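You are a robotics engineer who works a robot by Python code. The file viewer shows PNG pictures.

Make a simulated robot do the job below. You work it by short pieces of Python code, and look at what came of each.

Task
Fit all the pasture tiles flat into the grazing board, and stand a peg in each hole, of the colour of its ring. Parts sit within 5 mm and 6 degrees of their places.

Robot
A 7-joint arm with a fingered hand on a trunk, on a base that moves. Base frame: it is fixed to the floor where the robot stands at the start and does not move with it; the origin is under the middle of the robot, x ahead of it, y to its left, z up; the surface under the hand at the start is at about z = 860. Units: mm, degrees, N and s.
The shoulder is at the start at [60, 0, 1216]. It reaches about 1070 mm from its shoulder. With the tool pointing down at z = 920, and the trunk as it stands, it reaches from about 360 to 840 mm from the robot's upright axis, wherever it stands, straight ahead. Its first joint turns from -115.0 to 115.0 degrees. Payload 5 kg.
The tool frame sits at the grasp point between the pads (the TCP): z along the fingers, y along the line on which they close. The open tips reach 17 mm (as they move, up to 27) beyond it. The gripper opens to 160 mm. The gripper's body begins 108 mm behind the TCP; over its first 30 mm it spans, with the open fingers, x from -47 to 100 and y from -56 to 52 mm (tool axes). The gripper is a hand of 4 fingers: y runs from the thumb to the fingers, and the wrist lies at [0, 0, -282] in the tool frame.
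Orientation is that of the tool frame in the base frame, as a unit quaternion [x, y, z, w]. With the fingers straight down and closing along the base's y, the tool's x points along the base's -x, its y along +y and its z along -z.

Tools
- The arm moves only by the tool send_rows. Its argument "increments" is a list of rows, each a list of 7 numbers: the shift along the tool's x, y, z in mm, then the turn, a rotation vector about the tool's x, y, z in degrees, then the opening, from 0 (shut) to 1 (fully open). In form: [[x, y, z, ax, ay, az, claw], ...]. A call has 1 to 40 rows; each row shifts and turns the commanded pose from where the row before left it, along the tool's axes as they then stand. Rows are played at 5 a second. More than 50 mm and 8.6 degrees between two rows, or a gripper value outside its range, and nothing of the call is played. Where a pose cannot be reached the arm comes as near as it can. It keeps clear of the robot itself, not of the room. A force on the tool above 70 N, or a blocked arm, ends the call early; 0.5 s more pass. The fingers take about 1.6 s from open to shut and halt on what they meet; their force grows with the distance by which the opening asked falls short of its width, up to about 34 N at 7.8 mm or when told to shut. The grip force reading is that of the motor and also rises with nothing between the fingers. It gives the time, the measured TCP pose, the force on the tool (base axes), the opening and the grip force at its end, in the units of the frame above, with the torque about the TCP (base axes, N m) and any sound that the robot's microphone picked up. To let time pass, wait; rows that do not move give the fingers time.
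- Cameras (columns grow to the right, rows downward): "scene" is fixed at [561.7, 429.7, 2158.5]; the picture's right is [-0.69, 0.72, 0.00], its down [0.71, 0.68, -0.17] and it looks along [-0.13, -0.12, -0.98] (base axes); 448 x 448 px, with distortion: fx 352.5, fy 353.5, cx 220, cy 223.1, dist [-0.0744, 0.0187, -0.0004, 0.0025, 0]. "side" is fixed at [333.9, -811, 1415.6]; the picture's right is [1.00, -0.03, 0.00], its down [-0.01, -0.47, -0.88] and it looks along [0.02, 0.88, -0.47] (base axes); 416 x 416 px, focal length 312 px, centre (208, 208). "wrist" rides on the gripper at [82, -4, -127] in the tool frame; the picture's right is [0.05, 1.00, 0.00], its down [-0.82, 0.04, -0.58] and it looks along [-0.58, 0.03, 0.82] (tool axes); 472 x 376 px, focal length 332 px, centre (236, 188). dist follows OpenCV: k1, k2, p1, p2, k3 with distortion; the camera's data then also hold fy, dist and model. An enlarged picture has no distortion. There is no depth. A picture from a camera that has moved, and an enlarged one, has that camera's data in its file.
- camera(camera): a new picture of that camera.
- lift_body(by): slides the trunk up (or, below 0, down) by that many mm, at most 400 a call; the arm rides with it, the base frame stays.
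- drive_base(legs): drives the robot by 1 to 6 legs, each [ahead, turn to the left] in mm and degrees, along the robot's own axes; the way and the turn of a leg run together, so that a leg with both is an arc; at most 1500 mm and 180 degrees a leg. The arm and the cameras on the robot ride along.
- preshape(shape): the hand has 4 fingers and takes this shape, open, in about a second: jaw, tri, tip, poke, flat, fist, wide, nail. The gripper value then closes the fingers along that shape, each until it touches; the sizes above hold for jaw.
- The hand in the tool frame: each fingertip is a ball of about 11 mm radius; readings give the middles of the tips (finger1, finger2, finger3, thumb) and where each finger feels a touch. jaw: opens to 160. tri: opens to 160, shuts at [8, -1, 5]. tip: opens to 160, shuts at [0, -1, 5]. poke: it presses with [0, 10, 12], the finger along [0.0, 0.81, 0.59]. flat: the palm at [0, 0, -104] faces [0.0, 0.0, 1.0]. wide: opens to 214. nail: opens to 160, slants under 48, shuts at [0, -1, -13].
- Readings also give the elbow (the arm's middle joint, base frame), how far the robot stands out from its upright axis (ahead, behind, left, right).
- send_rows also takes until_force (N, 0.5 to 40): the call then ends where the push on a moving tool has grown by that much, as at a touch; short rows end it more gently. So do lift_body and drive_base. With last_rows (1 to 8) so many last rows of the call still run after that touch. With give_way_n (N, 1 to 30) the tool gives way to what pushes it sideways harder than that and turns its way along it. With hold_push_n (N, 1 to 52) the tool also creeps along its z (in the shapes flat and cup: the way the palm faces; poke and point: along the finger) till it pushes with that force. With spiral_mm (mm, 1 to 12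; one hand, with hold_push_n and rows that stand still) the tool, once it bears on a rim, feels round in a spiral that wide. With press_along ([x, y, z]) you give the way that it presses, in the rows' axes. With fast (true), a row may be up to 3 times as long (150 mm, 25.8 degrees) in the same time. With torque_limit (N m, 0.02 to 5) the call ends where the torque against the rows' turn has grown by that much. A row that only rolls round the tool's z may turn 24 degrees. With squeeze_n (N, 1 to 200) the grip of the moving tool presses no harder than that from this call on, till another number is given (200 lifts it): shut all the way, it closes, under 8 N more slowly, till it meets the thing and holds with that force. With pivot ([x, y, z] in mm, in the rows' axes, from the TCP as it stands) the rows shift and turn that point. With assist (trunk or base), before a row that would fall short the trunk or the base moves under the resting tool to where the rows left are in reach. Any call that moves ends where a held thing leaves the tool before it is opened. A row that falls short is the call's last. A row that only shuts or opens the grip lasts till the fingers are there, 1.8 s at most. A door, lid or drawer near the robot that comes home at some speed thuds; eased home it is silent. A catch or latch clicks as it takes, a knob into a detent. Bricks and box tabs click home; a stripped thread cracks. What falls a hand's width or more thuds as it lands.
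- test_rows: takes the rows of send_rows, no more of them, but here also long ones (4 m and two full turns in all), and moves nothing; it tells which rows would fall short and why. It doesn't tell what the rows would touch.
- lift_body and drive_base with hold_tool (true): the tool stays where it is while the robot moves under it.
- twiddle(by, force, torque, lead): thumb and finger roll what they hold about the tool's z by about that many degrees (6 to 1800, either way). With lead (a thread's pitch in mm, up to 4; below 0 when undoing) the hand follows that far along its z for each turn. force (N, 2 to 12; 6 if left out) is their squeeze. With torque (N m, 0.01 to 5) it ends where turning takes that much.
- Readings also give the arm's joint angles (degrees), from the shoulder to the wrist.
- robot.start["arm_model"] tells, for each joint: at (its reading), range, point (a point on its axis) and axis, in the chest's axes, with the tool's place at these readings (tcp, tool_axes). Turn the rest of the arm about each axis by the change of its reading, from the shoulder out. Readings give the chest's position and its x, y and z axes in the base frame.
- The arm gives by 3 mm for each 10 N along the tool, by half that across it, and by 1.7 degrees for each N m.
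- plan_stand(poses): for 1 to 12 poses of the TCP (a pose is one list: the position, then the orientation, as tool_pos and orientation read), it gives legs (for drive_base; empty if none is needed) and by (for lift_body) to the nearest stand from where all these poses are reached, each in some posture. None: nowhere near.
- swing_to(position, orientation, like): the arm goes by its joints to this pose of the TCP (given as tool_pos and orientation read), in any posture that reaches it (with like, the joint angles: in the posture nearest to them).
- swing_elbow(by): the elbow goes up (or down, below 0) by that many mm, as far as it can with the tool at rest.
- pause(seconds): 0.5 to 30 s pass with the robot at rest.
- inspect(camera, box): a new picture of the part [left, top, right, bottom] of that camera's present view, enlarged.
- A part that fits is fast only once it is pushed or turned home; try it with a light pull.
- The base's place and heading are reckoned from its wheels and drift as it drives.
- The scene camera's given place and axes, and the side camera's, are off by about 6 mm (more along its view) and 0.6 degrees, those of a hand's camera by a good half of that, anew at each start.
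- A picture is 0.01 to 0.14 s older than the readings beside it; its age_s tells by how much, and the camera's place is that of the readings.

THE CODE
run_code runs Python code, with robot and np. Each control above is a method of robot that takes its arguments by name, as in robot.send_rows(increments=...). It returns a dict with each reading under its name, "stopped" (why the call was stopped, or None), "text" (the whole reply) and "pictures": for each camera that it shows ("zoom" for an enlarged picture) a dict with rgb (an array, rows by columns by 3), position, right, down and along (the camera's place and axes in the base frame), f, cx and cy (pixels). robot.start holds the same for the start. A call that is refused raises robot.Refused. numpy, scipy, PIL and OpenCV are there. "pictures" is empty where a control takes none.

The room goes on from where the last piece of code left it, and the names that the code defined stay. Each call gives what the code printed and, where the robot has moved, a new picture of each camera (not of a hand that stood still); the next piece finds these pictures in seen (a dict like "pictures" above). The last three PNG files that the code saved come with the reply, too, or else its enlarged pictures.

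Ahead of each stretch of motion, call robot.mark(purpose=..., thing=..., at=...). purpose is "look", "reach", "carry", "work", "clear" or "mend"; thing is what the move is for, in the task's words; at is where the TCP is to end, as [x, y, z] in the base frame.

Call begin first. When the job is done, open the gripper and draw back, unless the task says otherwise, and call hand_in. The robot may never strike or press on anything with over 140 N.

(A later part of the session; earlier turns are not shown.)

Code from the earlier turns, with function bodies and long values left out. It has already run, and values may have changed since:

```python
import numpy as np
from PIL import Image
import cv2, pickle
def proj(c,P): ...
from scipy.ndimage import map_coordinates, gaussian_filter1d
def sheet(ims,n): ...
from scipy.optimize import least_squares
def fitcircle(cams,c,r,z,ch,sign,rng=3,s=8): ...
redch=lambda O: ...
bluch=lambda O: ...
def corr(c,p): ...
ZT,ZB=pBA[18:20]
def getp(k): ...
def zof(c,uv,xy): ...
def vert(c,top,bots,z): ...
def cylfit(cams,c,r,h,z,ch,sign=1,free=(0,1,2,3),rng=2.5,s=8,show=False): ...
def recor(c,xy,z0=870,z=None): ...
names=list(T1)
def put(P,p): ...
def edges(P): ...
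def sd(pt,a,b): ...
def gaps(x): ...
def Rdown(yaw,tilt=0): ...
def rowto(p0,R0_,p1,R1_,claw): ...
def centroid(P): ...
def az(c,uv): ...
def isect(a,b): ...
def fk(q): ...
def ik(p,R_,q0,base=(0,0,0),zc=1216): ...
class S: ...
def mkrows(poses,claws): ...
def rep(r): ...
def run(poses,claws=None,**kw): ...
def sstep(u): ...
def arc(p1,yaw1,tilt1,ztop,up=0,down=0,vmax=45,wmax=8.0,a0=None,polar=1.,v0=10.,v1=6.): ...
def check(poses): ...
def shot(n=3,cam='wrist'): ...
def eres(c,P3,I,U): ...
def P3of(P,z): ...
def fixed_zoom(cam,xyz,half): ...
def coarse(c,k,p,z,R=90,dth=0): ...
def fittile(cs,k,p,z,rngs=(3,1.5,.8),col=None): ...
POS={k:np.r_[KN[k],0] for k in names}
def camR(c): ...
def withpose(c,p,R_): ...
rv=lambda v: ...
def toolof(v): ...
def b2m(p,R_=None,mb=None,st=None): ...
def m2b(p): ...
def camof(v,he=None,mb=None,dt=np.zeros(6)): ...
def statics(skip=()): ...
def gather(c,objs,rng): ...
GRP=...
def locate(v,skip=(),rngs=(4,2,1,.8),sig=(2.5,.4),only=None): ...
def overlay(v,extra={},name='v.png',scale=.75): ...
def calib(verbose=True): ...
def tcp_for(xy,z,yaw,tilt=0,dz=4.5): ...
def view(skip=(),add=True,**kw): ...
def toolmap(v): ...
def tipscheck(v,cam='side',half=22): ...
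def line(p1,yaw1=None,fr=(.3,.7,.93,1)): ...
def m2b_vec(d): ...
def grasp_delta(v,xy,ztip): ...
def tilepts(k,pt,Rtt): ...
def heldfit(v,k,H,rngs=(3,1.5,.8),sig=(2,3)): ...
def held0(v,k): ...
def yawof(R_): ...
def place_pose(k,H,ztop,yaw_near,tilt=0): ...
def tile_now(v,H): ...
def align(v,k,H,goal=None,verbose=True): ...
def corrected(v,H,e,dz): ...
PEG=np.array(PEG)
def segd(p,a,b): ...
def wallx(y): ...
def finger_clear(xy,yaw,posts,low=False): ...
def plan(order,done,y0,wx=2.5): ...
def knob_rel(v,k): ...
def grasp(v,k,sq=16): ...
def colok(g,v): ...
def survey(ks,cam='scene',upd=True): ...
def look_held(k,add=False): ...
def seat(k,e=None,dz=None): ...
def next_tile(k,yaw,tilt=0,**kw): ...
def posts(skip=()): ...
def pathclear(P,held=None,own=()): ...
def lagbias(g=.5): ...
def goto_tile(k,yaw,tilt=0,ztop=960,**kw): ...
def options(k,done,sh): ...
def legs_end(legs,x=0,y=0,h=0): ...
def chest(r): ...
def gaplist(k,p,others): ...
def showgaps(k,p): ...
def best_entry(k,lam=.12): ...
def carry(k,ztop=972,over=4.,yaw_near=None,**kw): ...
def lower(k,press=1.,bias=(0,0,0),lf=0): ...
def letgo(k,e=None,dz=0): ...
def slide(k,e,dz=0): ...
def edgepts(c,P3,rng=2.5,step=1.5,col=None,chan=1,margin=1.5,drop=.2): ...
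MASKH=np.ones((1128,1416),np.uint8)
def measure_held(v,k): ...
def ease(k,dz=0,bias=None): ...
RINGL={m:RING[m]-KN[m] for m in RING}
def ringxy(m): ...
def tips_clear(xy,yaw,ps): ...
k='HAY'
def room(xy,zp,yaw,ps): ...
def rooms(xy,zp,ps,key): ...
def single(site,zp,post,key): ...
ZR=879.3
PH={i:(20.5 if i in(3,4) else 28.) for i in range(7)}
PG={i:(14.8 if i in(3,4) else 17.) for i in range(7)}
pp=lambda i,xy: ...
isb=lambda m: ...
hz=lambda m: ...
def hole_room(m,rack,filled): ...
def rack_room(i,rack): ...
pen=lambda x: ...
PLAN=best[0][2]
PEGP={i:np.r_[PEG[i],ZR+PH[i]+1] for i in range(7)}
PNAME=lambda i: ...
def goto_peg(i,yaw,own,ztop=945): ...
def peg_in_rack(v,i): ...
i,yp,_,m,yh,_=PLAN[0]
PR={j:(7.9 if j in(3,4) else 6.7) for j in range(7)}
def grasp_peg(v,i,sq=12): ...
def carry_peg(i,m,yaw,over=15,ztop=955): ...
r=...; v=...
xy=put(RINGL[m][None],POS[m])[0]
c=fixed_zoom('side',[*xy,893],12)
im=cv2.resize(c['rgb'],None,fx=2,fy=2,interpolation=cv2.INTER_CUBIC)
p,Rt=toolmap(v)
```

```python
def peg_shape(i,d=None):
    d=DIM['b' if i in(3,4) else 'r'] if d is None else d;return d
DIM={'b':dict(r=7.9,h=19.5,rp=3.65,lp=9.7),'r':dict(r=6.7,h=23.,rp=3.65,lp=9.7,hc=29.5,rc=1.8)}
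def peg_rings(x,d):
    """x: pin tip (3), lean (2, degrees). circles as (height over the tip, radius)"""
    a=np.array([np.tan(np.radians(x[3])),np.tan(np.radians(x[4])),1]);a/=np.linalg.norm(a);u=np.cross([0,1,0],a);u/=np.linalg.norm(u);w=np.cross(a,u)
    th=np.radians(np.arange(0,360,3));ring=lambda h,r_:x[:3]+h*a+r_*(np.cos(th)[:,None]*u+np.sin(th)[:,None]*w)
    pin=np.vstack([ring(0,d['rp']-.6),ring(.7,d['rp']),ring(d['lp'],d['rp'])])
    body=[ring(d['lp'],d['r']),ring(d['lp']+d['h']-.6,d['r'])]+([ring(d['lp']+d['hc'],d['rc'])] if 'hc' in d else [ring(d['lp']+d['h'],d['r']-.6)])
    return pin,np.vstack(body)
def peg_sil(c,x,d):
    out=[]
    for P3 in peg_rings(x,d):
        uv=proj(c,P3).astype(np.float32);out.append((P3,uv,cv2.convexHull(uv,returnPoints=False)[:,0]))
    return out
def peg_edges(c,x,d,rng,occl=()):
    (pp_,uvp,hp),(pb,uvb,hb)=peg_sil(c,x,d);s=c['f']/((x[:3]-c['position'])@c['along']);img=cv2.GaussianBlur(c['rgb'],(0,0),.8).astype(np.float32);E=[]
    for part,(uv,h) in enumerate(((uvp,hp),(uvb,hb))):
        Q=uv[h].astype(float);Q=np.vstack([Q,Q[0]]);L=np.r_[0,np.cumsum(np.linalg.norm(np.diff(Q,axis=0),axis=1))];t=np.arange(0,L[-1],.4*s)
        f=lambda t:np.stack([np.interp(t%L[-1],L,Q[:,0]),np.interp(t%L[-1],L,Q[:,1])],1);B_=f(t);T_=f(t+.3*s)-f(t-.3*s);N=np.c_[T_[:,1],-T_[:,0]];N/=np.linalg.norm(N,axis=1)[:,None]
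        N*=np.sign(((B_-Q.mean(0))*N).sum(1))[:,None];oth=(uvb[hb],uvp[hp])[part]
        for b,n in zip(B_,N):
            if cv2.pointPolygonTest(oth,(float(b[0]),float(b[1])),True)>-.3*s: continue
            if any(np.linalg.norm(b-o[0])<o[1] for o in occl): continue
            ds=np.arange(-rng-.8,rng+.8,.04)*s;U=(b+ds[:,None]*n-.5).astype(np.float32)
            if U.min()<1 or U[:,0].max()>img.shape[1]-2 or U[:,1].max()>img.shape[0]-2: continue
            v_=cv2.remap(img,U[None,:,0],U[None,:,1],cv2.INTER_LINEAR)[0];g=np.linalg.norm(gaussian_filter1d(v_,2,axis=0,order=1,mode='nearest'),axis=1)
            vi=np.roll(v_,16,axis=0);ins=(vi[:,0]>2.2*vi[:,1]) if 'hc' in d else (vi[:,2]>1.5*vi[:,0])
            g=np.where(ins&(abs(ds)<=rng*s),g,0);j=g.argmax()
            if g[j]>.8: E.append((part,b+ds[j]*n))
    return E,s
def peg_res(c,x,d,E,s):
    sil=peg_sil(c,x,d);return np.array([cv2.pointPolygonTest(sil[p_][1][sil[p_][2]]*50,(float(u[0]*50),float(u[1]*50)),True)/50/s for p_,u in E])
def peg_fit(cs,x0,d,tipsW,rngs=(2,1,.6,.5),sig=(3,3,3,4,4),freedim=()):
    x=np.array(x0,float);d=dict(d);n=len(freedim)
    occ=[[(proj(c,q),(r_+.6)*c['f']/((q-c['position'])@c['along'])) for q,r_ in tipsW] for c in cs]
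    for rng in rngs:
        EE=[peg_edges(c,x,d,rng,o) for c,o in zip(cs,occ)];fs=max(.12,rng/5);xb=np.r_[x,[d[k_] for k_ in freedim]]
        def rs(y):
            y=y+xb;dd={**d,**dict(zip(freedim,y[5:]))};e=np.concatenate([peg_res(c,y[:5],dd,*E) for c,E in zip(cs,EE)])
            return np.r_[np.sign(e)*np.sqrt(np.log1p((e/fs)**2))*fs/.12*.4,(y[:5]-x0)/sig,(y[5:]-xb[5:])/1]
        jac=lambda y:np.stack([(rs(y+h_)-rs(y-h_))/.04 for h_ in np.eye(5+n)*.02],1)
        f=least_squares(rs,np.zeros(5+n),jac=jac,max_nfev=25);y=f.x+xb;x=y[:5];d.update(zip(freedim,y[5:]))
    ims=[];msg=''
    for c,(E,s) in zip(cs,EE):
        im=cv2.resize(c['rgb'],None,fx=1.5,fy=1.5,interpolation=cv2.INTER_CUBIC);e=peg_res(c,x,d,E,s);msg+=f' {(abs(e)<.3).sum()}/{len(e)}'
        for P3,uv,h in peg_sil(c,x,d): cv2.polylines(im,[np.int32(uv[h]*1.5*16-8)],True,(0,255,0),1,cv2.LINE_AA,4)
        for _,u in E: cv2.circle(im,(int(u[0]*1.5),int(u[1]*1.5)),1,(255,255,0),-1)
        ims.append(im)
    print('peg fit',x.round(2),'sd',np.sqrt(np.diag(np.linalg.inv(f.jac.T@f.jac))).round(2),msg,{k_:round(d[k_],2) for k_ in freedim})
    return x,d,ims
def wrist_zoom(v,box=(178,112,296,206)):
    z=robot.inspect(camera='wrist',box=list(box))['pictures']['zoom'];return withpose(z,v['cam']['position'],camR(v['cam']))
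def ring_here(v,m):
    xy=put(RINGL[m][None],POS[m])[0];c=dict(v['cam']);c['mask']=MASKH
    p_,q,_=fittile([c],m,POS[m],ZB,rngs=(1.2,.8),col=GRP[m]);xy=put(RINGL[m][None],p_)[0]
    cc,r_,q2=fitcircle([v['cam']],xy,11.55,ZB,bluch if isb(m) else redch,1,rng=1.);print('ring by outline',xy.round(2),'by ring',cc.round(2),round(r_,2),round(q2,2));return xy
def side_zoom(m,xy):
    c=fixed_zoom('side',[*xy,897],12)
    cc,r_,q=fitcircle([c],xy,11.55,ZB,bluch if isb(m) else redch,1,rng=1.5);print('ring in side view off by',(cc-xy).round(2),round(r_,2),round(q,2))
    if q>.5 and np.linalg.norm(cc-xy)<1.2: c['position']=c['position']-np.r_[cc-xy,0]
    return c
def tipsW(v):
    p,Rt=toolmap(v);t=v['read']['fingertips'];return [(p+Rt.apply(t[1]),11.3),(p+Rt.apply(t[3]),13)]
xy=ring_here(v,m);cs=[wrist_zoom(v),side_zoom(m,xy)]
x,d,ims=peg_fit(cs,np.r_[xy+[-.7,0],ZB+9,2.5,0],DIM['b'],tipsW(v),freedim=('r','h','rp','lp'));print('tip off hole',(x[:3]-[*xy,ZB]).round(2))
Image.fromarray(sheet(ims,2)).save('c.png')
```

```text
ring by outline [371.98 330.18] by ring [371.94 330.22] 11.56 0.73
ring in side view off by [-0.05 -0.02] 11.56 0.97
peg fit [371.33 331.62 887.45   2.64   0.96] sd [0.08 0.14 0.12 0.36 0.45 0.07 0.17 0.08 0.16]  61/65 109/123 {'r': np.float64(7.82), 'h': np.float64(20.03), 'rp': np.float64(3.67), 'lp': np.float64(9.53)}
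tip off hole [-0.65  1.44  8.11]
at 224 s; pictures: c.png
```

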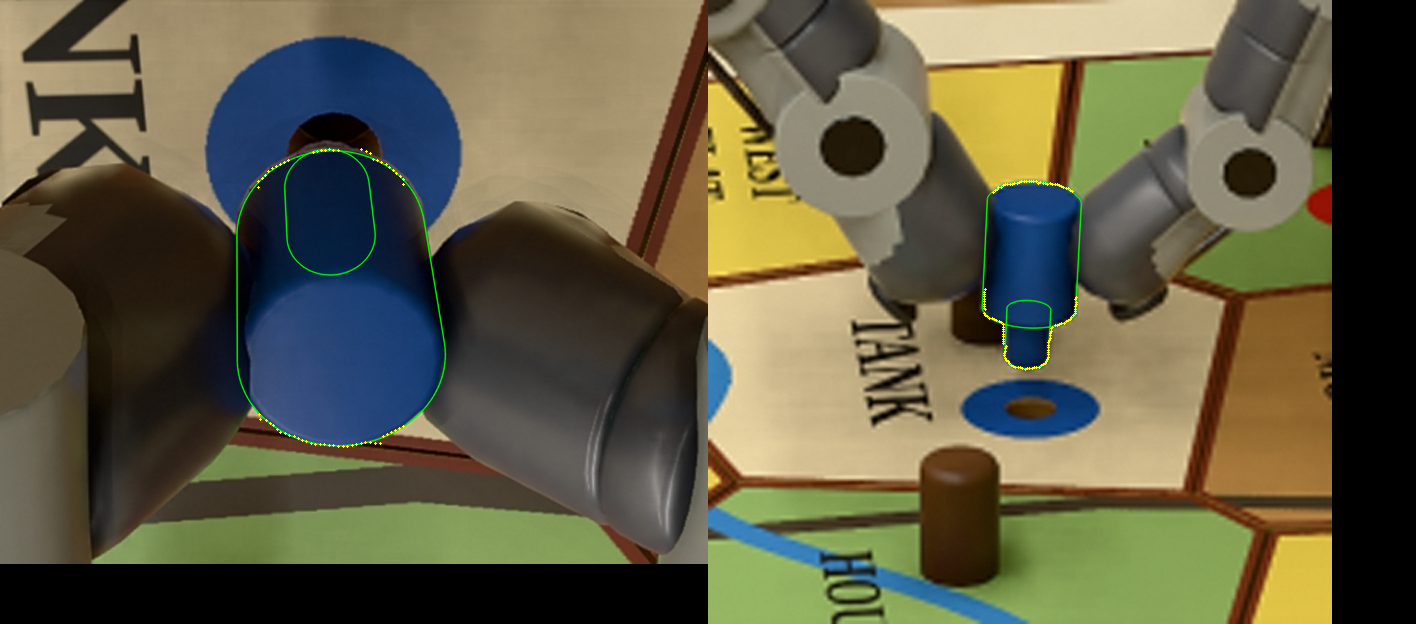

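```python
DIM['b']=dict(r=7.85,h=20.,rp=3.67,lp=9.6)
def peg_look(i,m,first=False):
    v=shot();v['stand']=S.stand;v['mask']=MASKH;locate(v);S.v=v;xy=ring_here(v,m);cs=[wrist_zoom(v),side_zoom(m,xy)];p,Rt=toolmap(v);d=DIM['b' if i in(3,4) else 'r']
    x0=np.r_[p+Rt.apply(S.pegH[0]),S.pegH[1]]
    x,_,ims=peg_fit(cs,x0,d,tipsW(v),rngs=(2.2,1.2,.6,.5) if first else (1.2,.6,.5));S.pegH=(Rt.inv().apply(x[:3]-p),x[3:]);S.tip=x[:3]-[*xy,ZB];S.cs=cs;S.x=x
    print('tip off hole',S.tip.round(2),'tip in tool',S.pegH[0].round(2));Image.fromarray(sheet(ims,2)).save('c.png');return v
p,Rt=toolmap(v);S.pegH=(Rt.inv().apply(x[:3]-p),x[3:]);S.tip=x[:3]-[*xy,ZB];print(S.pegH)
def peg_over(i,m,h=1.8,bias=(0,0)):
    d=m2b_vec([-S.tip[0]+bias[0],-S.tip[1]+bias[1],h-S.tip[2]])
    run([(np.r_[S.p[:2]+d[:2]*a,S.p[2]+d[2]*b],S.yaw,0) for a,b in((.5,.3),(.9,.8),(1,1),(1,1))]);return peg_look(i,m)
v=peg_over(i,m,bias=(-.2,0))
```

```text
(array([ 1.17792082, -1.07339959, 27.47735596]), array([2.63876838, 0.96213304]))
t 224.9 stop None pos [369.0, 331.9, 908.9] err [-0.9  2.7  0.1] [-0.08 -0.08 -0.4 ] F [-1.3, -0.6, 0.4] T [-0.02, -0.01, 0.01] w 12.9 12.0 q [7, 31, -12, 125, 7, 29, -19] chest 1217.6
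    touch: [-, [0.9, 8.3, 5.8], -, [0.7, -8.5, 4.2]]
locate dt [-0.31  0.64  0.05  0.02 -0.06  0.03] sd [0.04 0.04 0.07 0.02 0.03 0.01]  WEST:22/22,0.02 PECAN:48/48,0.08 NORTH:57/57,0.02 CREEK:35/35,0.05 HOUSE:118/118,0.06 EAST:67/67,0.05 OAK:92/92,0.04 TANK:127/127,0.04 HAY:89/89,0.06 BULL:116/116,0.04 HORSE:25/25,0.04 PENS:201/201,0.03 SOUTH:85/85,0.04 R:42/42,0.07
ring by outline [371.98 330.17] by ring [371.93 330.22] 11.56 0.66
ring in side view off by [-0.04  0.03] 11.59 0.86
peg fit [371.74 330.37 881.34   2.36   1.19] sd [0.08 0.18 0.05 0.34 0.51]  52/61 112/118 {}
tip off hole [-0.23  0.2   2.  ] tip in tool [ 1.13 -1.03 27.55]
at 225 s; pictures: scene, wrist, side, c.png
```

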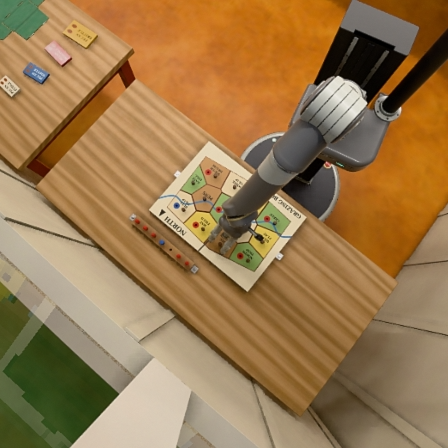

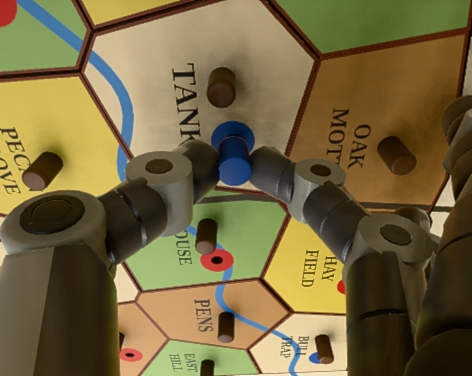

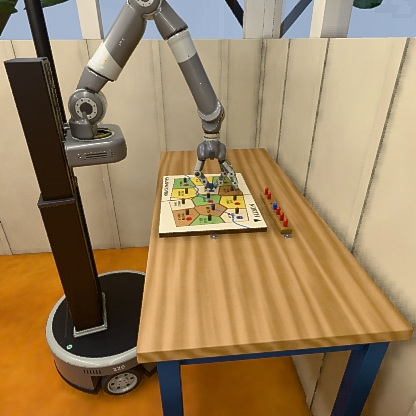

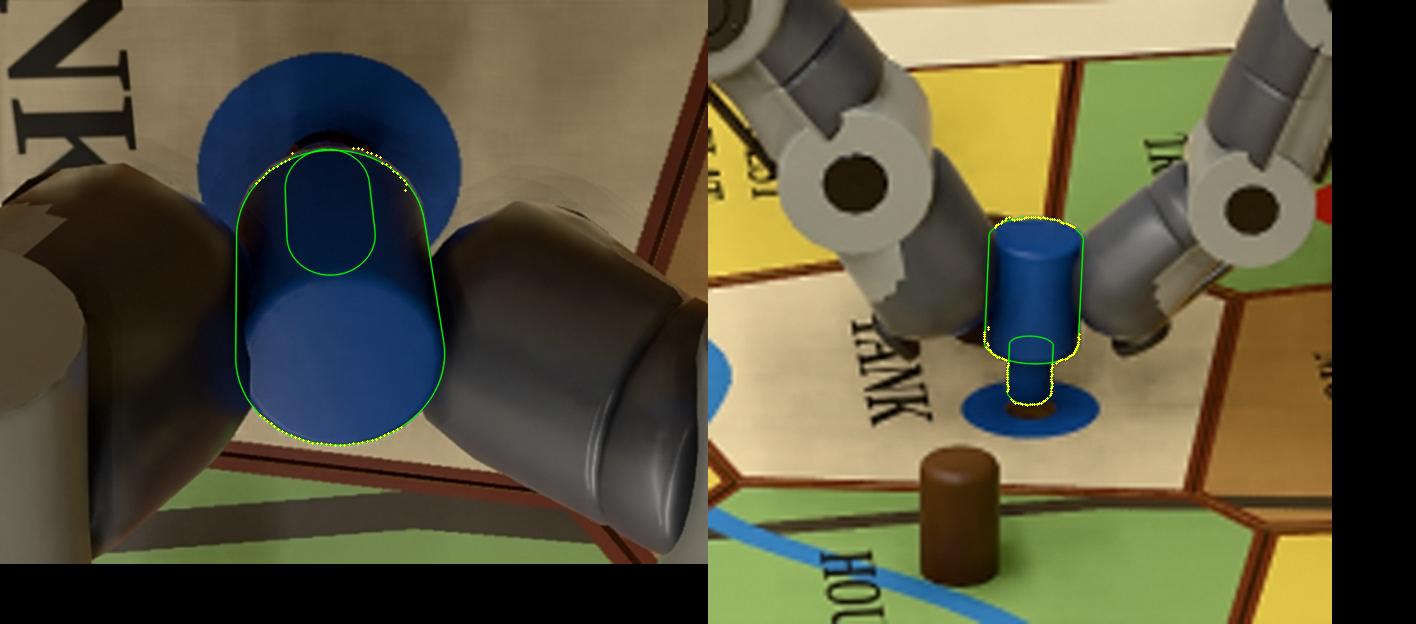

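```python
def peg_in(i,m,short=.5,bias=(0,0)):
    d=m2b_vec([-S.tip[0]+bias[0],-S.tip[1]+bias[1],-(S.tip[2]+9.6-short)]);p0=S.p.copy();z0=S.last['tool_pos'][2]
    r=run([(np.r_[p0[:2]+d[:2]*a,p0[2]+d[2]*b],S.yaw,0) for a,b in((.8,.05),(1,.17),(1,.35),(1,.6),(1,.82),(1,.95),(1,1))],until_force=5)
    if r['stopped']: S.p[2]=r['tool_pos'][2]-(z0-p0[2])
    return peg_look(i,m)
v=peg_in(i,m,short=.7,bias=(-.15,-.3))
```

```text
t 226.6 stop None pos [369.8, 330.6, 898.2] err [-0.2  1.9  0.3] [-0.08 -0.08 -0.4 ] F [-0.4, -1.0, -0.5] T [-0.02, -0.01, -0.01] w 12.9 11.6 q [8, 32, -11, 125, 8, 28, -19] chest 1217.6
    touch: [-, [1.4, 8.3, 5.0], -, [0.9, -7.8, 3.9]]
locate dt [ 0.76 -0.98  0.07 -0.07 -0.05  0.02] sd [0.05 0.05 0.09 0.03 0.04 0.02]  WEST:23/23,0.04 PECAN:44/44,0.04 NORTH:55/55,0.04 CREEK:30/30,0.04 HOUSE:118/118,0.07 EAST:37/37,0.06 OAK:69/69,0.05 TANK:136/136,0.19 HAY:92/92,0.05 BULL:74/74,0.03 HORSE:16/16,0.03 PENS:201/201,0.03 SOUTH:67/67,0.04
ring by outline [372.22 329.94] by ring [372.19 329.93] 11.61 0.47
ring in side view off by [-0.01 -0.05] 11.61 0.7
peg fit [ 3.721e+02  3.302e+02  8.706e+02  2.770e+00 -8.700e-01] sd [0.16 0.16 0.06 0.6  0.49]  76/79 46/63 {}
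tip off hole [-0.12  0.26 -8.73] tip in tool [ 1.89 -1.14 27.69]
at 227 s; pictures: scene, wrist, side, c.png
```

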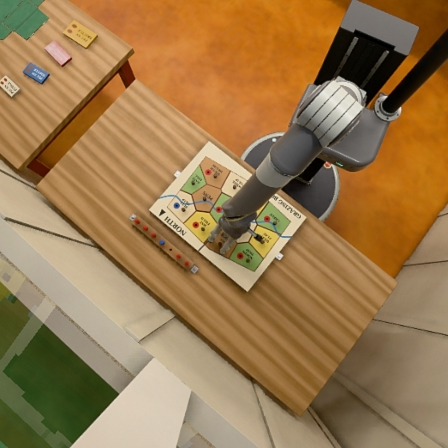

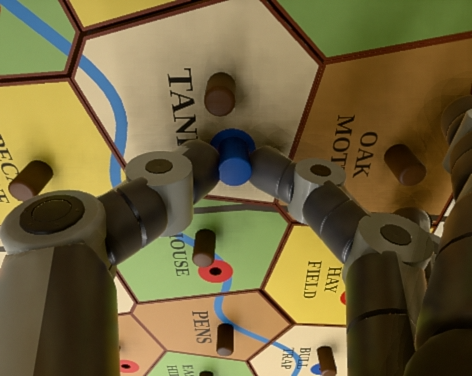

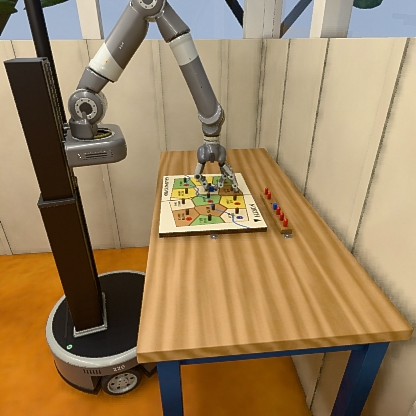

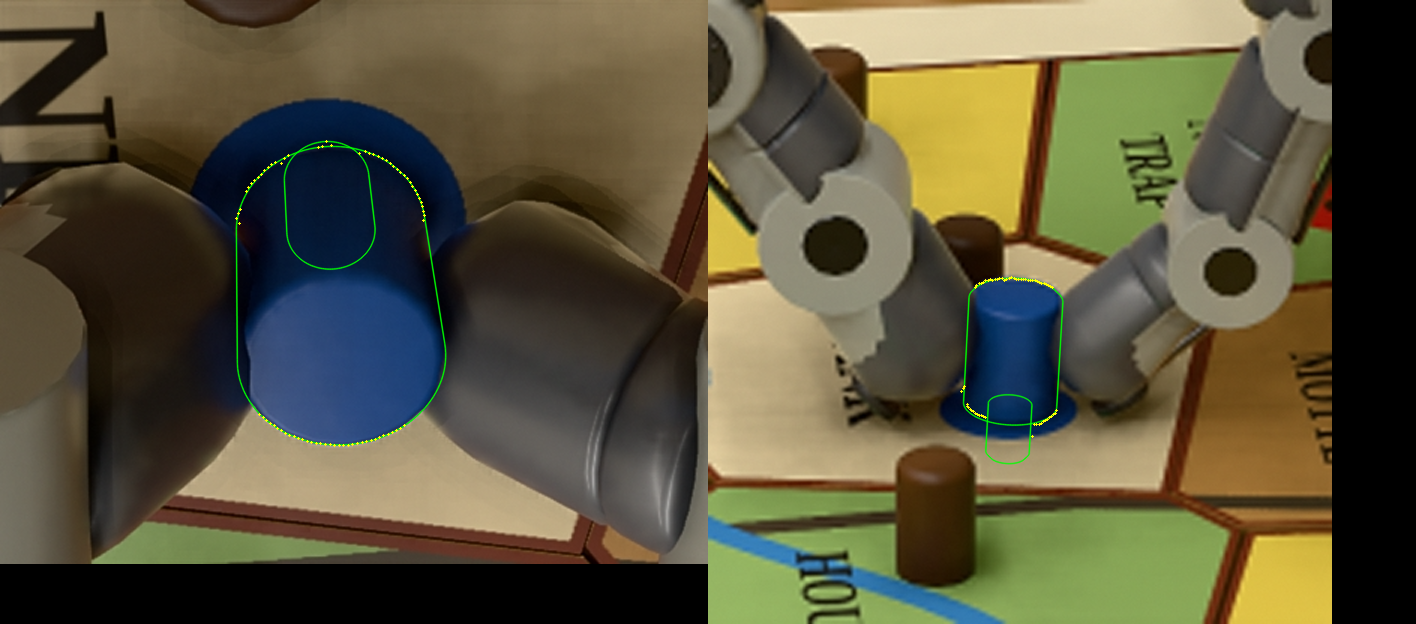

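```python
FILLED={}
def letgo_peg(i,m,dz=0):
    robot.mark(purpose='clear',thing=PNAME(i),at=[float(x) for x in S.p+[0,0,24]])
    op=(2*PR[i]+5.5)/160;p1=S.p+[0,0,dz]
    run([(p1,S.yaw,0)]*(2 if dz else 1),[0,op] if dz else [op])
    FILLED[m]=i;PEGP[i]=np.r_[put(RINGL[m][None],POS[m])[0],ZB+PH[i]+1]
def peg_in_rack(v,i):
    b=i in(3,4);c=v['cam']
    if b: q,g,im=cylfit([c],PEG[i],PR[i],20,ZR,lambda O:O[...,0],free=(0,1,2),rng=3)
    else: q,g,im=cylfit([c],PEG[i],PR[i],23.5,ZR,lambda O:O[...,1],free=(0,1,2),rng=3)
    p,Rt=toolmap(v);print('peg',q.round(2),round(g,2),'off map',(q[:2]-PEG[i]).round(2),'in tool',Rt.inv().apply(np.r_[q[:2],ZR]-p).round(2));S.pegxy=q[:2];S.pegq=g
    overlay(v);Image.fromarray(im).save('c.png')
letgo_peg(i,m,-.8);own=[i]
i,yp,_,m,yh,_=PLAN[1]
v=goto_peg(i,yp,own);peg_in_rack(v,i)
c=fixed_zoom('side',[480,320,890],30);Image.fromarray(cv2.resize(c['rgb'],None,fx=2,fy=2,interpolation=cv2.INTER_CUBIC)).save('s.png')
```

```text
t 228.0 stop None pos [369.2, 329.2, 897.5] err [-0.8  0.5  0.4] [-0.08 -0.08 -0.4 ] F [0.5, -0.1, 0.2] T [-0.01, 0.01, 0.01] w 22.1 0.1 q [8, 32, -11, 125, 8, 28, -20] chest 1217.5
    touch: [-, -, -, [-1.0, -24.5, 18.1]]
room {'outer': (11.3, 0), 'tips': (16.3, 0), 'wall': (37.8, 10)}
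11 rows: every row is in reach
t 230.6 stop None pos [584.4, 295.8, 931.9] err [-0.5  0.4  1.5] [ 0.   0.  -0.4] F [-0.7, 0.0, 0.7] T [-0.01, -0.02, -0.03] w 23.4 0.1 q [12, 50, -14, 80, -2, 59, -27] chest 1217.1
locate dt [ 0.12  0.29  0.2   0.18  0.06 -0.05] sd [0.2  0.44 0.94 0.23 0.31 0.09]  OAK:64/64,0.03 HAY:54/54,0.03 R:70/70,0.03 B:139/139,0.02
cam-based tool - cmd [-0.84 -0.51  1.57] [-0.05 -0.16 -0.41]
peg [587.35 293.36   6.9   23.5 ] 0.84 off map [ 0.13 -0.13] in tool [ 0.57 -0.23 51.77]
at 231 s; pictures: scene, wrist, side, v.png, c.png, s.png
```

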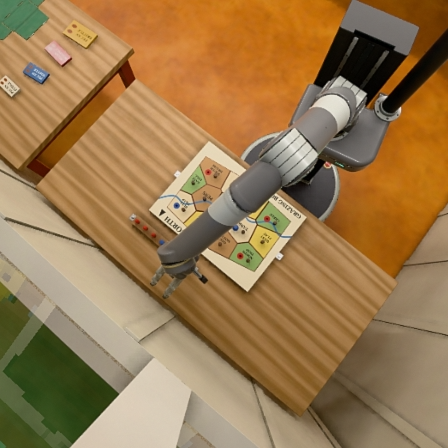

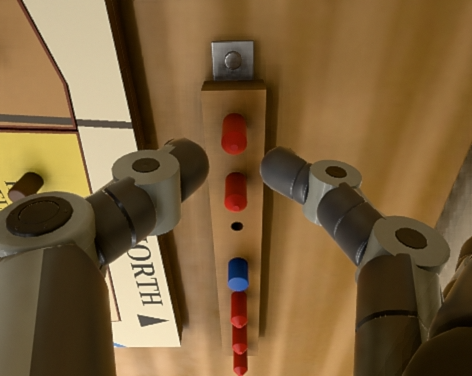

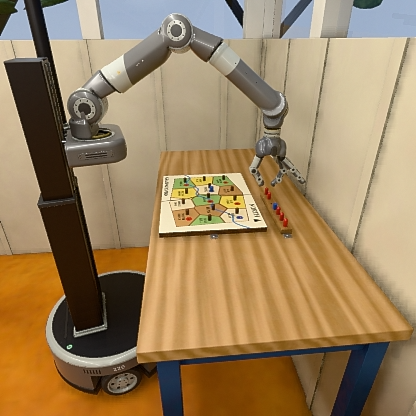

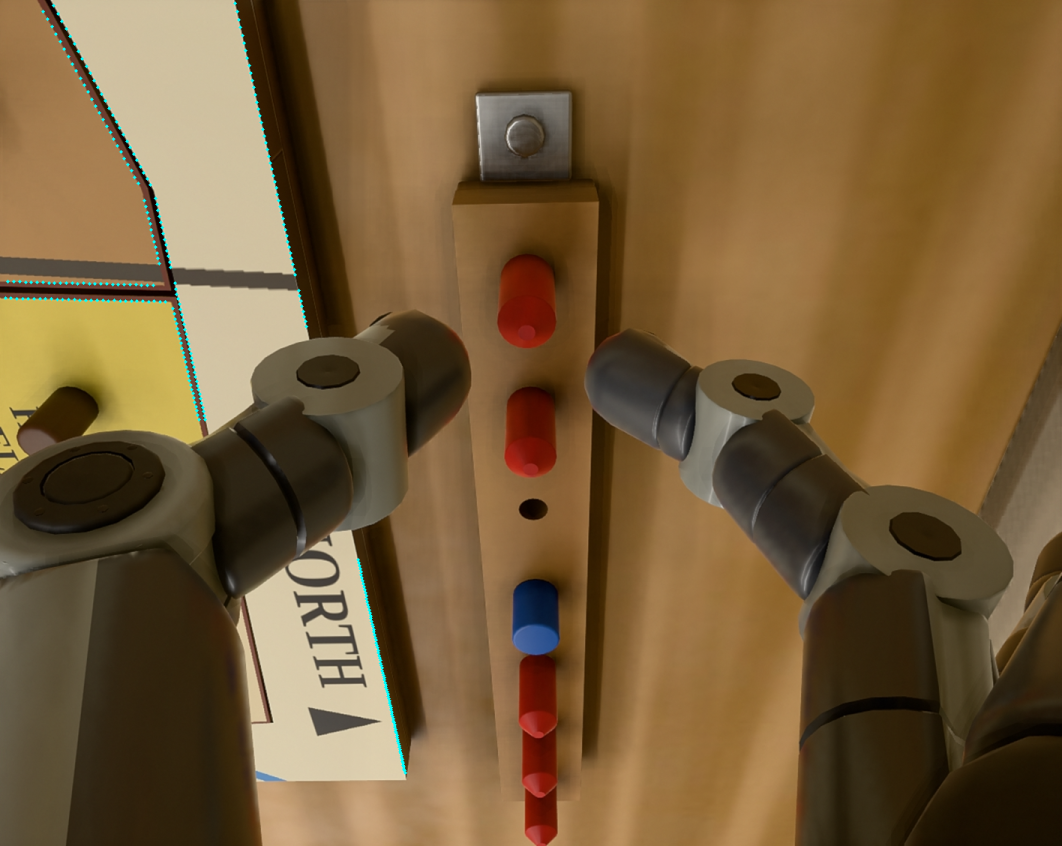

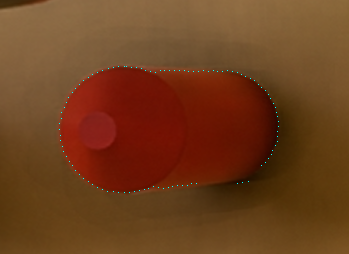

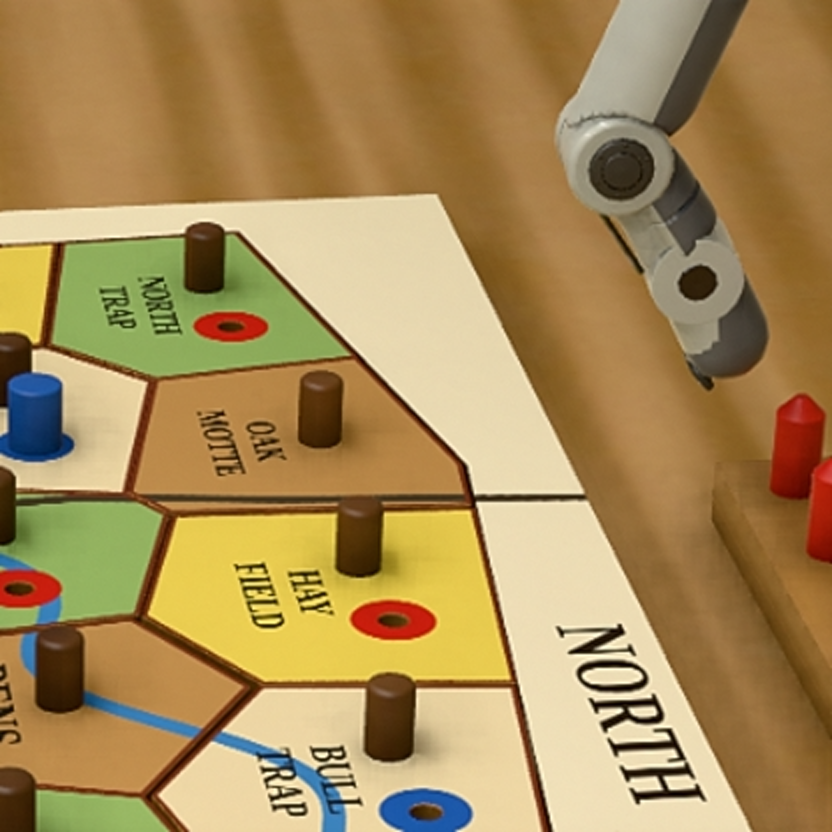

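```python
DIM['r']=dict(r=6.9,h=24.2,rp=3.67,lp=9.6,hc=30.,rc=2.);PG={j:(16. if j in(3,4) else 17.5) for j in range(7)};PR={j:(7.9 if j in(3,4) else 6.9) for j in range(7)}
def do_carry(i,m,yh,over=12.5):
    r=grasp_peg(v,i)
    if r['grip_force']<8: return
    r=carry_peg(i,m,yh,over=over)
    if r is None: return
    S.pegH=(np.array([1.,-1.,PG[i]+5+9.6-1.2]),np.array([2.,0]));return peg_look(i,m,True)
v=do_carry(i,m,yh)
x,d,ims=peg_fit(S.cs,S.x,DIM['r'],tipsW(v),rngs=(.8,.5),freedim=('r','h','hc','lp'))
```

```text
delta [  0.85   0.07 -29.27]
t 232.8 stop None pos [584.4, 296.8, 902.9] err [-1.4  1.4  1.7] [-0.08 -0.08 -0.4 ] F [-0.9, -0.2, 0.3] T [0.03, 0.03, -0.01] w 10.3 12.0 q [12, 53, -13, 80, 0, 56, -26] chest 1217.0
    touch: [-, [0.0, 6.9, 6.3], -, [-0.2, -7.3, 3.8]]
room {'outer': (59.6, 4), 'wall': (36.9, 0), 'tips': (16.9, 10)}
11 rows: every row is in reach
t 235.4 stop None pos [431.1, 414.4, 914.8] err [-1.5  0.8 -0.6] [-0.08 -0.08 -0.4 ] F [-1.0, 0.4, -0.5] T [0.0, 0.0, 0.0] w 9.9 11.7 q [-3, 36, -13, 112, 4, 38, -11] chest 1217.1
    touch: [-, [0.0, 7.0, 6.0], -, [-1.3, -6.6, 4.3]]
locate dt [ 1.22  0.93 -0.52  0.03 -0.09  0.05] sd [0.04 0.06 0.06 0.02 0.04 0.01]  WEST:99/99,0.03 NORTH:102/102,0.03 CREEK:11/11,0.07 HOUSE:53/53,0.06 OAK:139/142,0.06 TANK:91/91,0.19 HAY:231/231,0.06 BULL:60/60,0.05 PENS:72/72,0.07 R:176/176,0.06 B:130/130,0.04
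ring by outline [435.62 412.98] by ring [435.61 412.91] 11.57 0.71
ring in side view off by [ 0.05 -0.19] 11.57 0.82
peg fit [434.89 412.67 883.01   2.28  -1.44] sd [0.07 0.1  0.08 0.24 0.26]  71/78 96/130 {}
tip off hole [-0.73 -0.31  3.68] tip in tool [-0.6  -0.5  31.92]
peg fit [ 4.3490e+02  4.1256e+02  8.8289e+02  2.2400e+00 -4.2000e-01] sd [0.07 0.11 0.12 0.2  0.37 0.06 0.26 0.18 0.18]  72/77 120/130 {'r': np.float64(6.88), 'h': np.float64(24.54), 'hc': np.float64(29.03), 'lp': np.float64(9.94)}
at 235 s; pictures: scene, wrist, side, c.png
```

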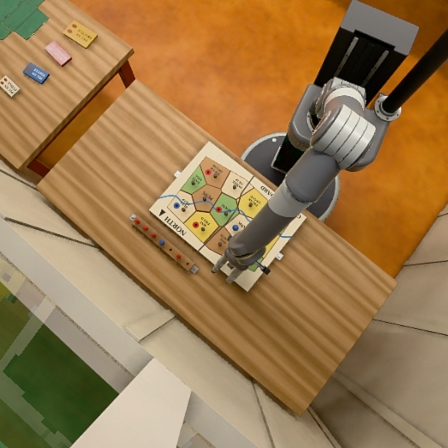

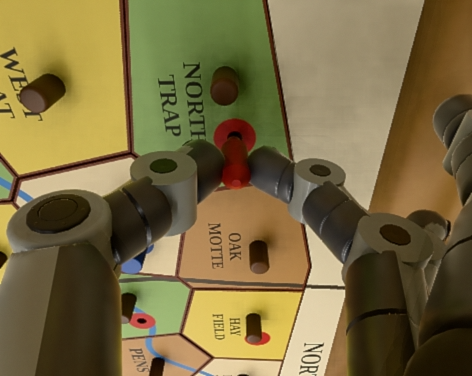

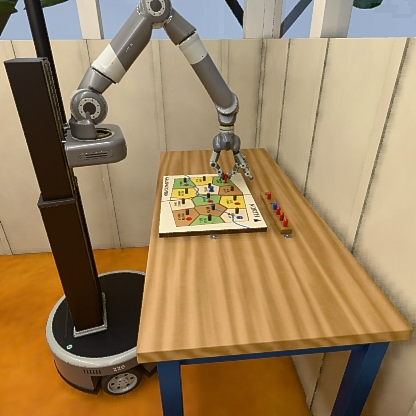

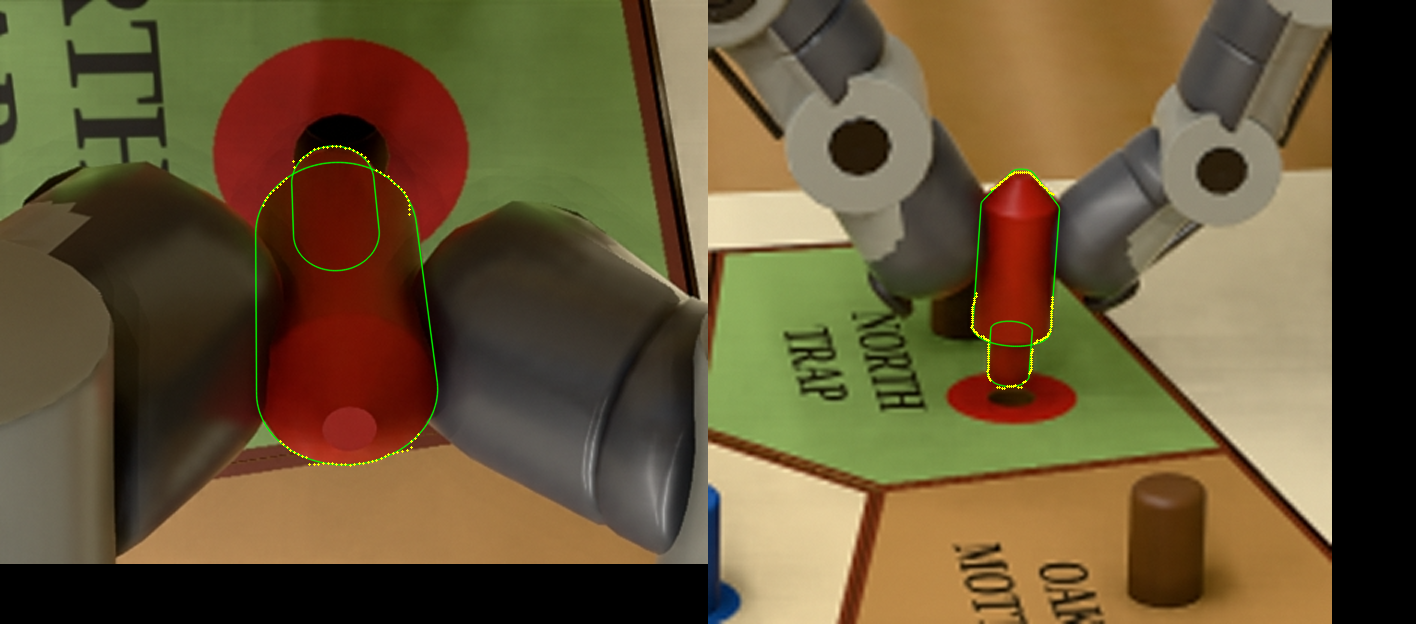

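```python
DIM['r']=dict(r=6.9,h=24.5,rp=3.67,lp=9.85,hc=29.1,rc=2.);DIM['b']['lp']=9.8
def peg_in(i,m,short=0.,bias=(0,0)):
    d=m2b_vec([-S.tip[0]+bias[0],-S.tip[1]+bias[1],-(S.tip[2]+9.85-short)]);p0=S.p.copy();z0=S.last['tool_pos'][2]
    r=run([(np.r_[p0[:2]+d[:2]*a,p0[2]+d[2]*b],S.yaw,0) for a,b in((.8,.05),(1,.17),(1,.35),(1,.6),(1,.82),(1,.95),(1,1))],until_force=5)
    if r['stopped']: S.p[2]=r['tool_pos'][2]-(z0-p0[2])
    return peg_look(i,m)
v=peg_over(i,m,h=1.5,bias=(-.3,0))
if np.hypot(*S.tip[:2])<.8: v=peg_in(i,m,bias=(-.25,0))
```

```text
t 236.3 stop None pos [431.9, 414.6, 913.7] err [-1.1  0.6  0.5] [-0.08 -0.08 -0.4 ] F [-0.5, -0.3, -0.1] T [0.03, -0.01, -0.01] w 9.9 11.8 q [-2, 36, -13, 112, 4, 38, -11] chest 1217.1
    touch: [-, [0.1, 7.3, 6.2], -, [-1.3, -6.0, 4.1]]
locate dt [-0.23  0.59 -0.01  0.04 -0.14  0.05] sd [0.05 0.07 0.06 0.02 0.04 0.01]  WEST:97/97,0.03 NORTH:101/101,0.04 HOUSE:53/53,0.07 OAK:144/144,0.06 TANK:92/92,0.18 HAY:230/230,0.05 BULL:70/70,0.06 PENS:72/72,0.06 R:162/179,0.06 B:132/133,0.04
ring by outline [435.63 412.97] by ring [435.62 412.93] 11.56 0.67
ring in side view off by [ 0.03 -0.18] 11.56 0.8
peg fit [ 4.3589e+02  4.1214e+02  8.8125e+02  2.0200e+00 -6.7000e-01] sd [0.07 0.09 0.05 0.23 0.23]  69/75 115/125 {}
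tip off hole [ 0.26 -0.83  1.92] tip in tool [-0.64 -0.43 31.96]
at 236 s; pictures: scene, wrist, side, c.png
```

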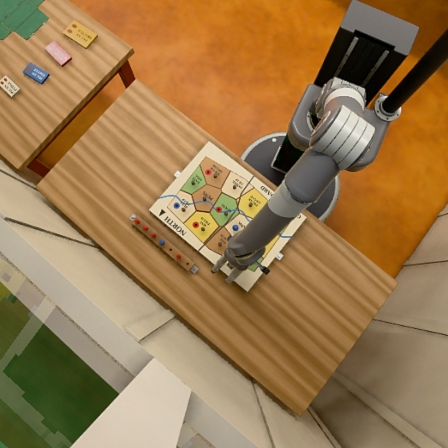

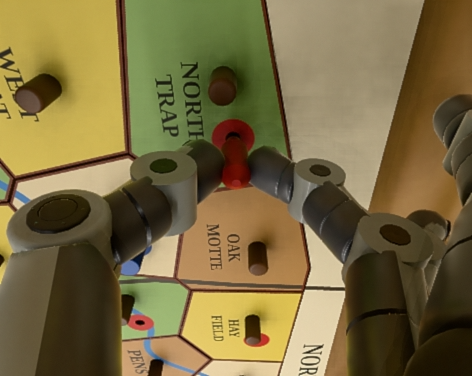

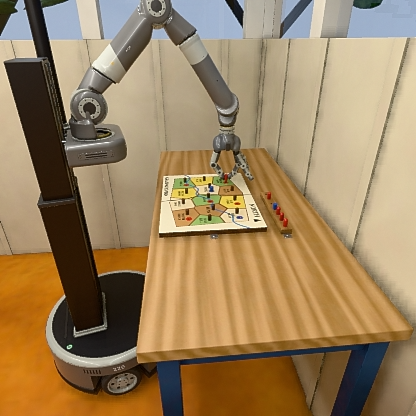

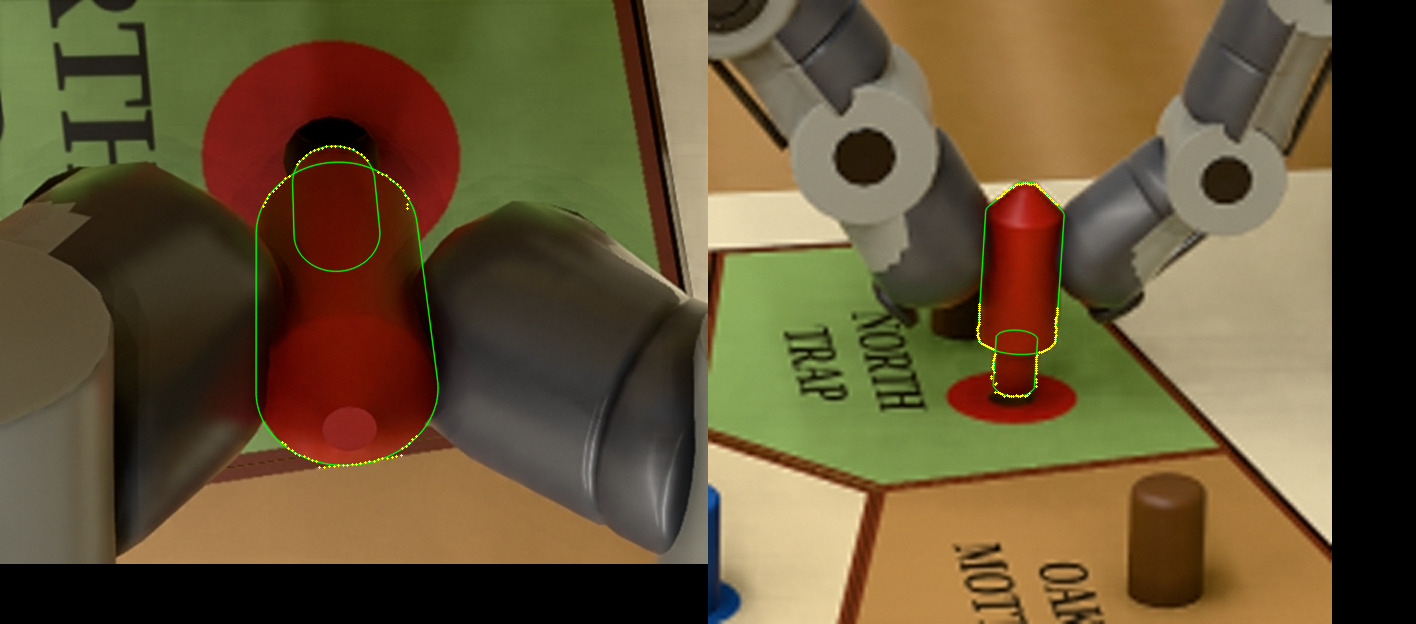

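```python
v=peg_in(i,m,bias=(-.15,.1))
```

```text
t 238.0 stop None pos [431.3, 415.4, 901.8] err [-1.3  0.5  0.4] [-0.08 -0.08 -0.4 ] F [0.6, 0.8, 1.1] T [-0.01, -0.03, 0.03] w 10.0 11.7 q [-2, 38, -12, 112, 5, 36, -11] chest 1217.1
    touch: [-, [0.2, 7.4, 5.7], -, [-0.8, -6.0, 3.3]]
locate dt [-0.61  0.09  0.38  0.03 -0.2   0.09] sd [0.04 0.06 0.06 0.02 0.05 0.01]  WEST:94/94,0.02 NORTH:118/118,0.06 HOUSE:51/51,0.07 OAK:172/172,0.06 TANK:91/91,0.20 HAY:223/223,0.05 PENS:55/55,0.05 R:151/166,0.06 B:99/99,0.02
ring by outline [435.63 412.9 ] by ring [435.61 412.88] 11.55 0.42
ring in side view off by [ 0.04 -0.13] 11.57 0.74
peg fit [435.64 411.78 870.11   1.93   3.  ] sd [0.14 0.13 0.1  0.38 0.29]  60/69 40/60 {}
tip off hole [ 0.01 -1.13 -9.23] tip in tool [-2.   -0.17 31.29]
at 238 s; pictures: scene, wrist, side, c.png
```

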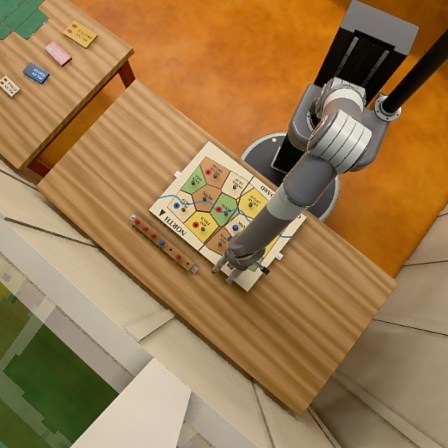

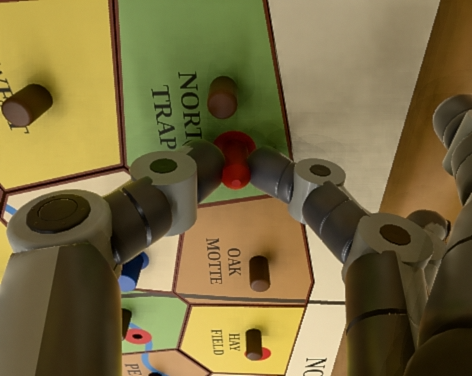

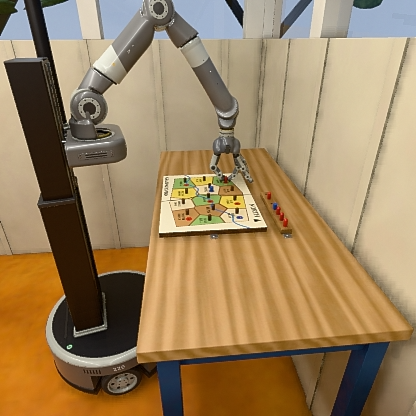

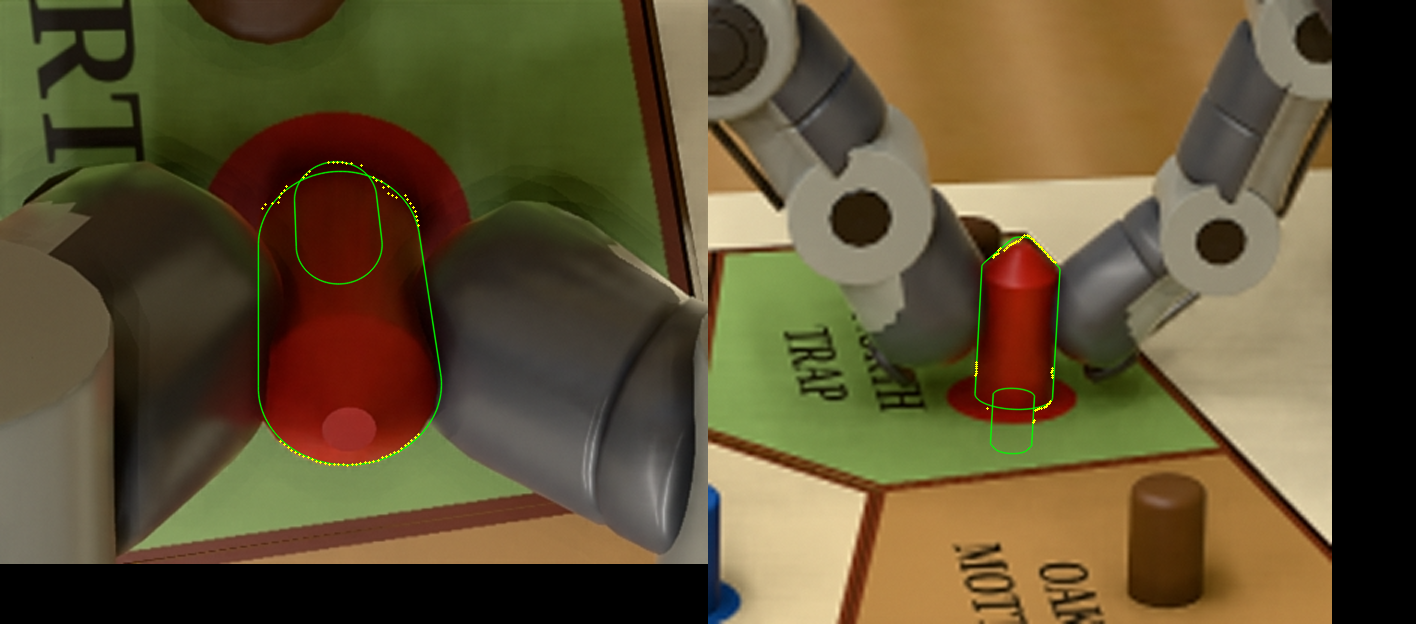

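```python
def next_peg(n):
    global i,m,v,yh
    own=[i];letgo_peg(i,m);i,yp,_,m,yh,_=PLAN[n]
    v=goto_peg(i,yp,own)
    if v is None: return
    peg_in_rack(v,i)
    if S.pegq>.6 and np.linalg.norm(S.pegxy-PEG[i])<2.5: v=do_carry(i,m,yh)
c=dict(v['cam']);c['mask']=MASKH;p_,q,_=fittile([c],'TANK',POS['TANK'],ZB,rngs=(1.2,.8),col='c');print((p_-POS['TANK']).round(2),q);POS['TANK']=p_
next_peg(2)
```

```text
[ 0.2  -0.2  -0.04] 0.4
t 239.3 stop None pos [431.3, 415.5, 901.8] err [-1.3  0.6  0.4] [-0.08 -0.08 -0.4 ] F [0.3, 0.3, 0.3] T [-0.02, -0.03, 0.02] w 18.9 0.1 q [-2, 38, -12, 112, 5, 36, -11] chest 1217.1
room {'outer': (44.4, 6), 'tips': (13.7, 0), 'wall': (38.7, 10)}
11 rows: every row is in reach
t 242.0 stop None pos [588.1, 256.1, 931.2] err [0.1 0.6 0.8] [ 0.01 -0.16 -0.49] F [0.9, -0.9, -0.7] T [0.02, -0.01, 0.03] w 23.7 0.0 q [17, 51, -12, 79, -4, 59, -35] chest 1217.1
locate dt [-0.37  0.89  1.15 -0.02 -0.14  0.06] sd [0.17 0.15 0.78 0.15 0.24 0.06]  OAK:21/21,0.04 HAY:81/81,0.04 R:72/72,0.01 B:125/125,0.03
cam-based tool - cmd [-0.61 -0.83  0.31] [ 0.02 -0.31 -0.54]
peg [590.14 253.47   6.91  23.5 ] 0.84 off map [ 0.16 -0.05] in tool [ 0.4  -0.26 51.47]
delta [  1.11  -0.12 -28.96]
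t 244.1 stop None pos [589.2, 255.6, 902.8] err [0.1 0.2 1.3] [ 0.01 -0.16 -0.49] F [0.2, -0.3, 0.2] T [-0.04, 0.0, 0.0] w 10.1 12.4 q [17, 54, -11, 79, -3, 57, -34] chest 1217.1
    touch: [-, [0.8, 7.3, 6.3], -, [1.4, -7.5, 3.9]]
room {'outer': (12.6, 11), 'wall': (37.6, 0), 'tips': (18.5, 11)}
12 rows: every row is in reach
t 246.9 stop None pos [360.6, 239.8, 915.4] err [-2.3  1.   0.1] [ 0.01 -0.16 -0.49] F [-0.1, 0.0, -0.4] T [0.02, 0.01, -0.03] w 10.1 12.2 q [20, 30, -12, 125, 6, 30, -37] chest 1217.3
    touch: [-, [0.6, 6.6, 4.8], -, [0.5, -7.1, 3.8]]
locate dt [ 0.28  0.29 -0.05  0.   -0.03  0.06] sd [0.05 0.04 0.09 0.03 0.04 0.02]  PECAN:39/39,0.04 HOUSE:107/107,0.07 EAST:144/144,0.06 OAK:52/52,0.06 TANK:27/27,0.01 HAY:77/77,0.03 BULL:96/96,0.05 HORSE:59/60,0.02 PENS:81/81,0.02 SOUTH:36/36,0.05 R:103/103,0.06 B:122/122,0.06
ring by outline [364.8  238.33] by ring [364.79 238.47] 11.57 0.76
ring in side view off by [-0.02 -0.07] 11.6 0.82
peg fit [3.6196e+02 2.3844e+02 8.8343e+02 3.4000e+00 3.1000e-01] sd [0.06 0.09 0.05 0.2  0.22]  77/79 124/132 {}
tip off hole [-2.83  0.11  4.09] tip in tool [ 0.93 -1.6  31.49]
at 247 s; pictures: scene, wrist, side, v.png, c.png
```

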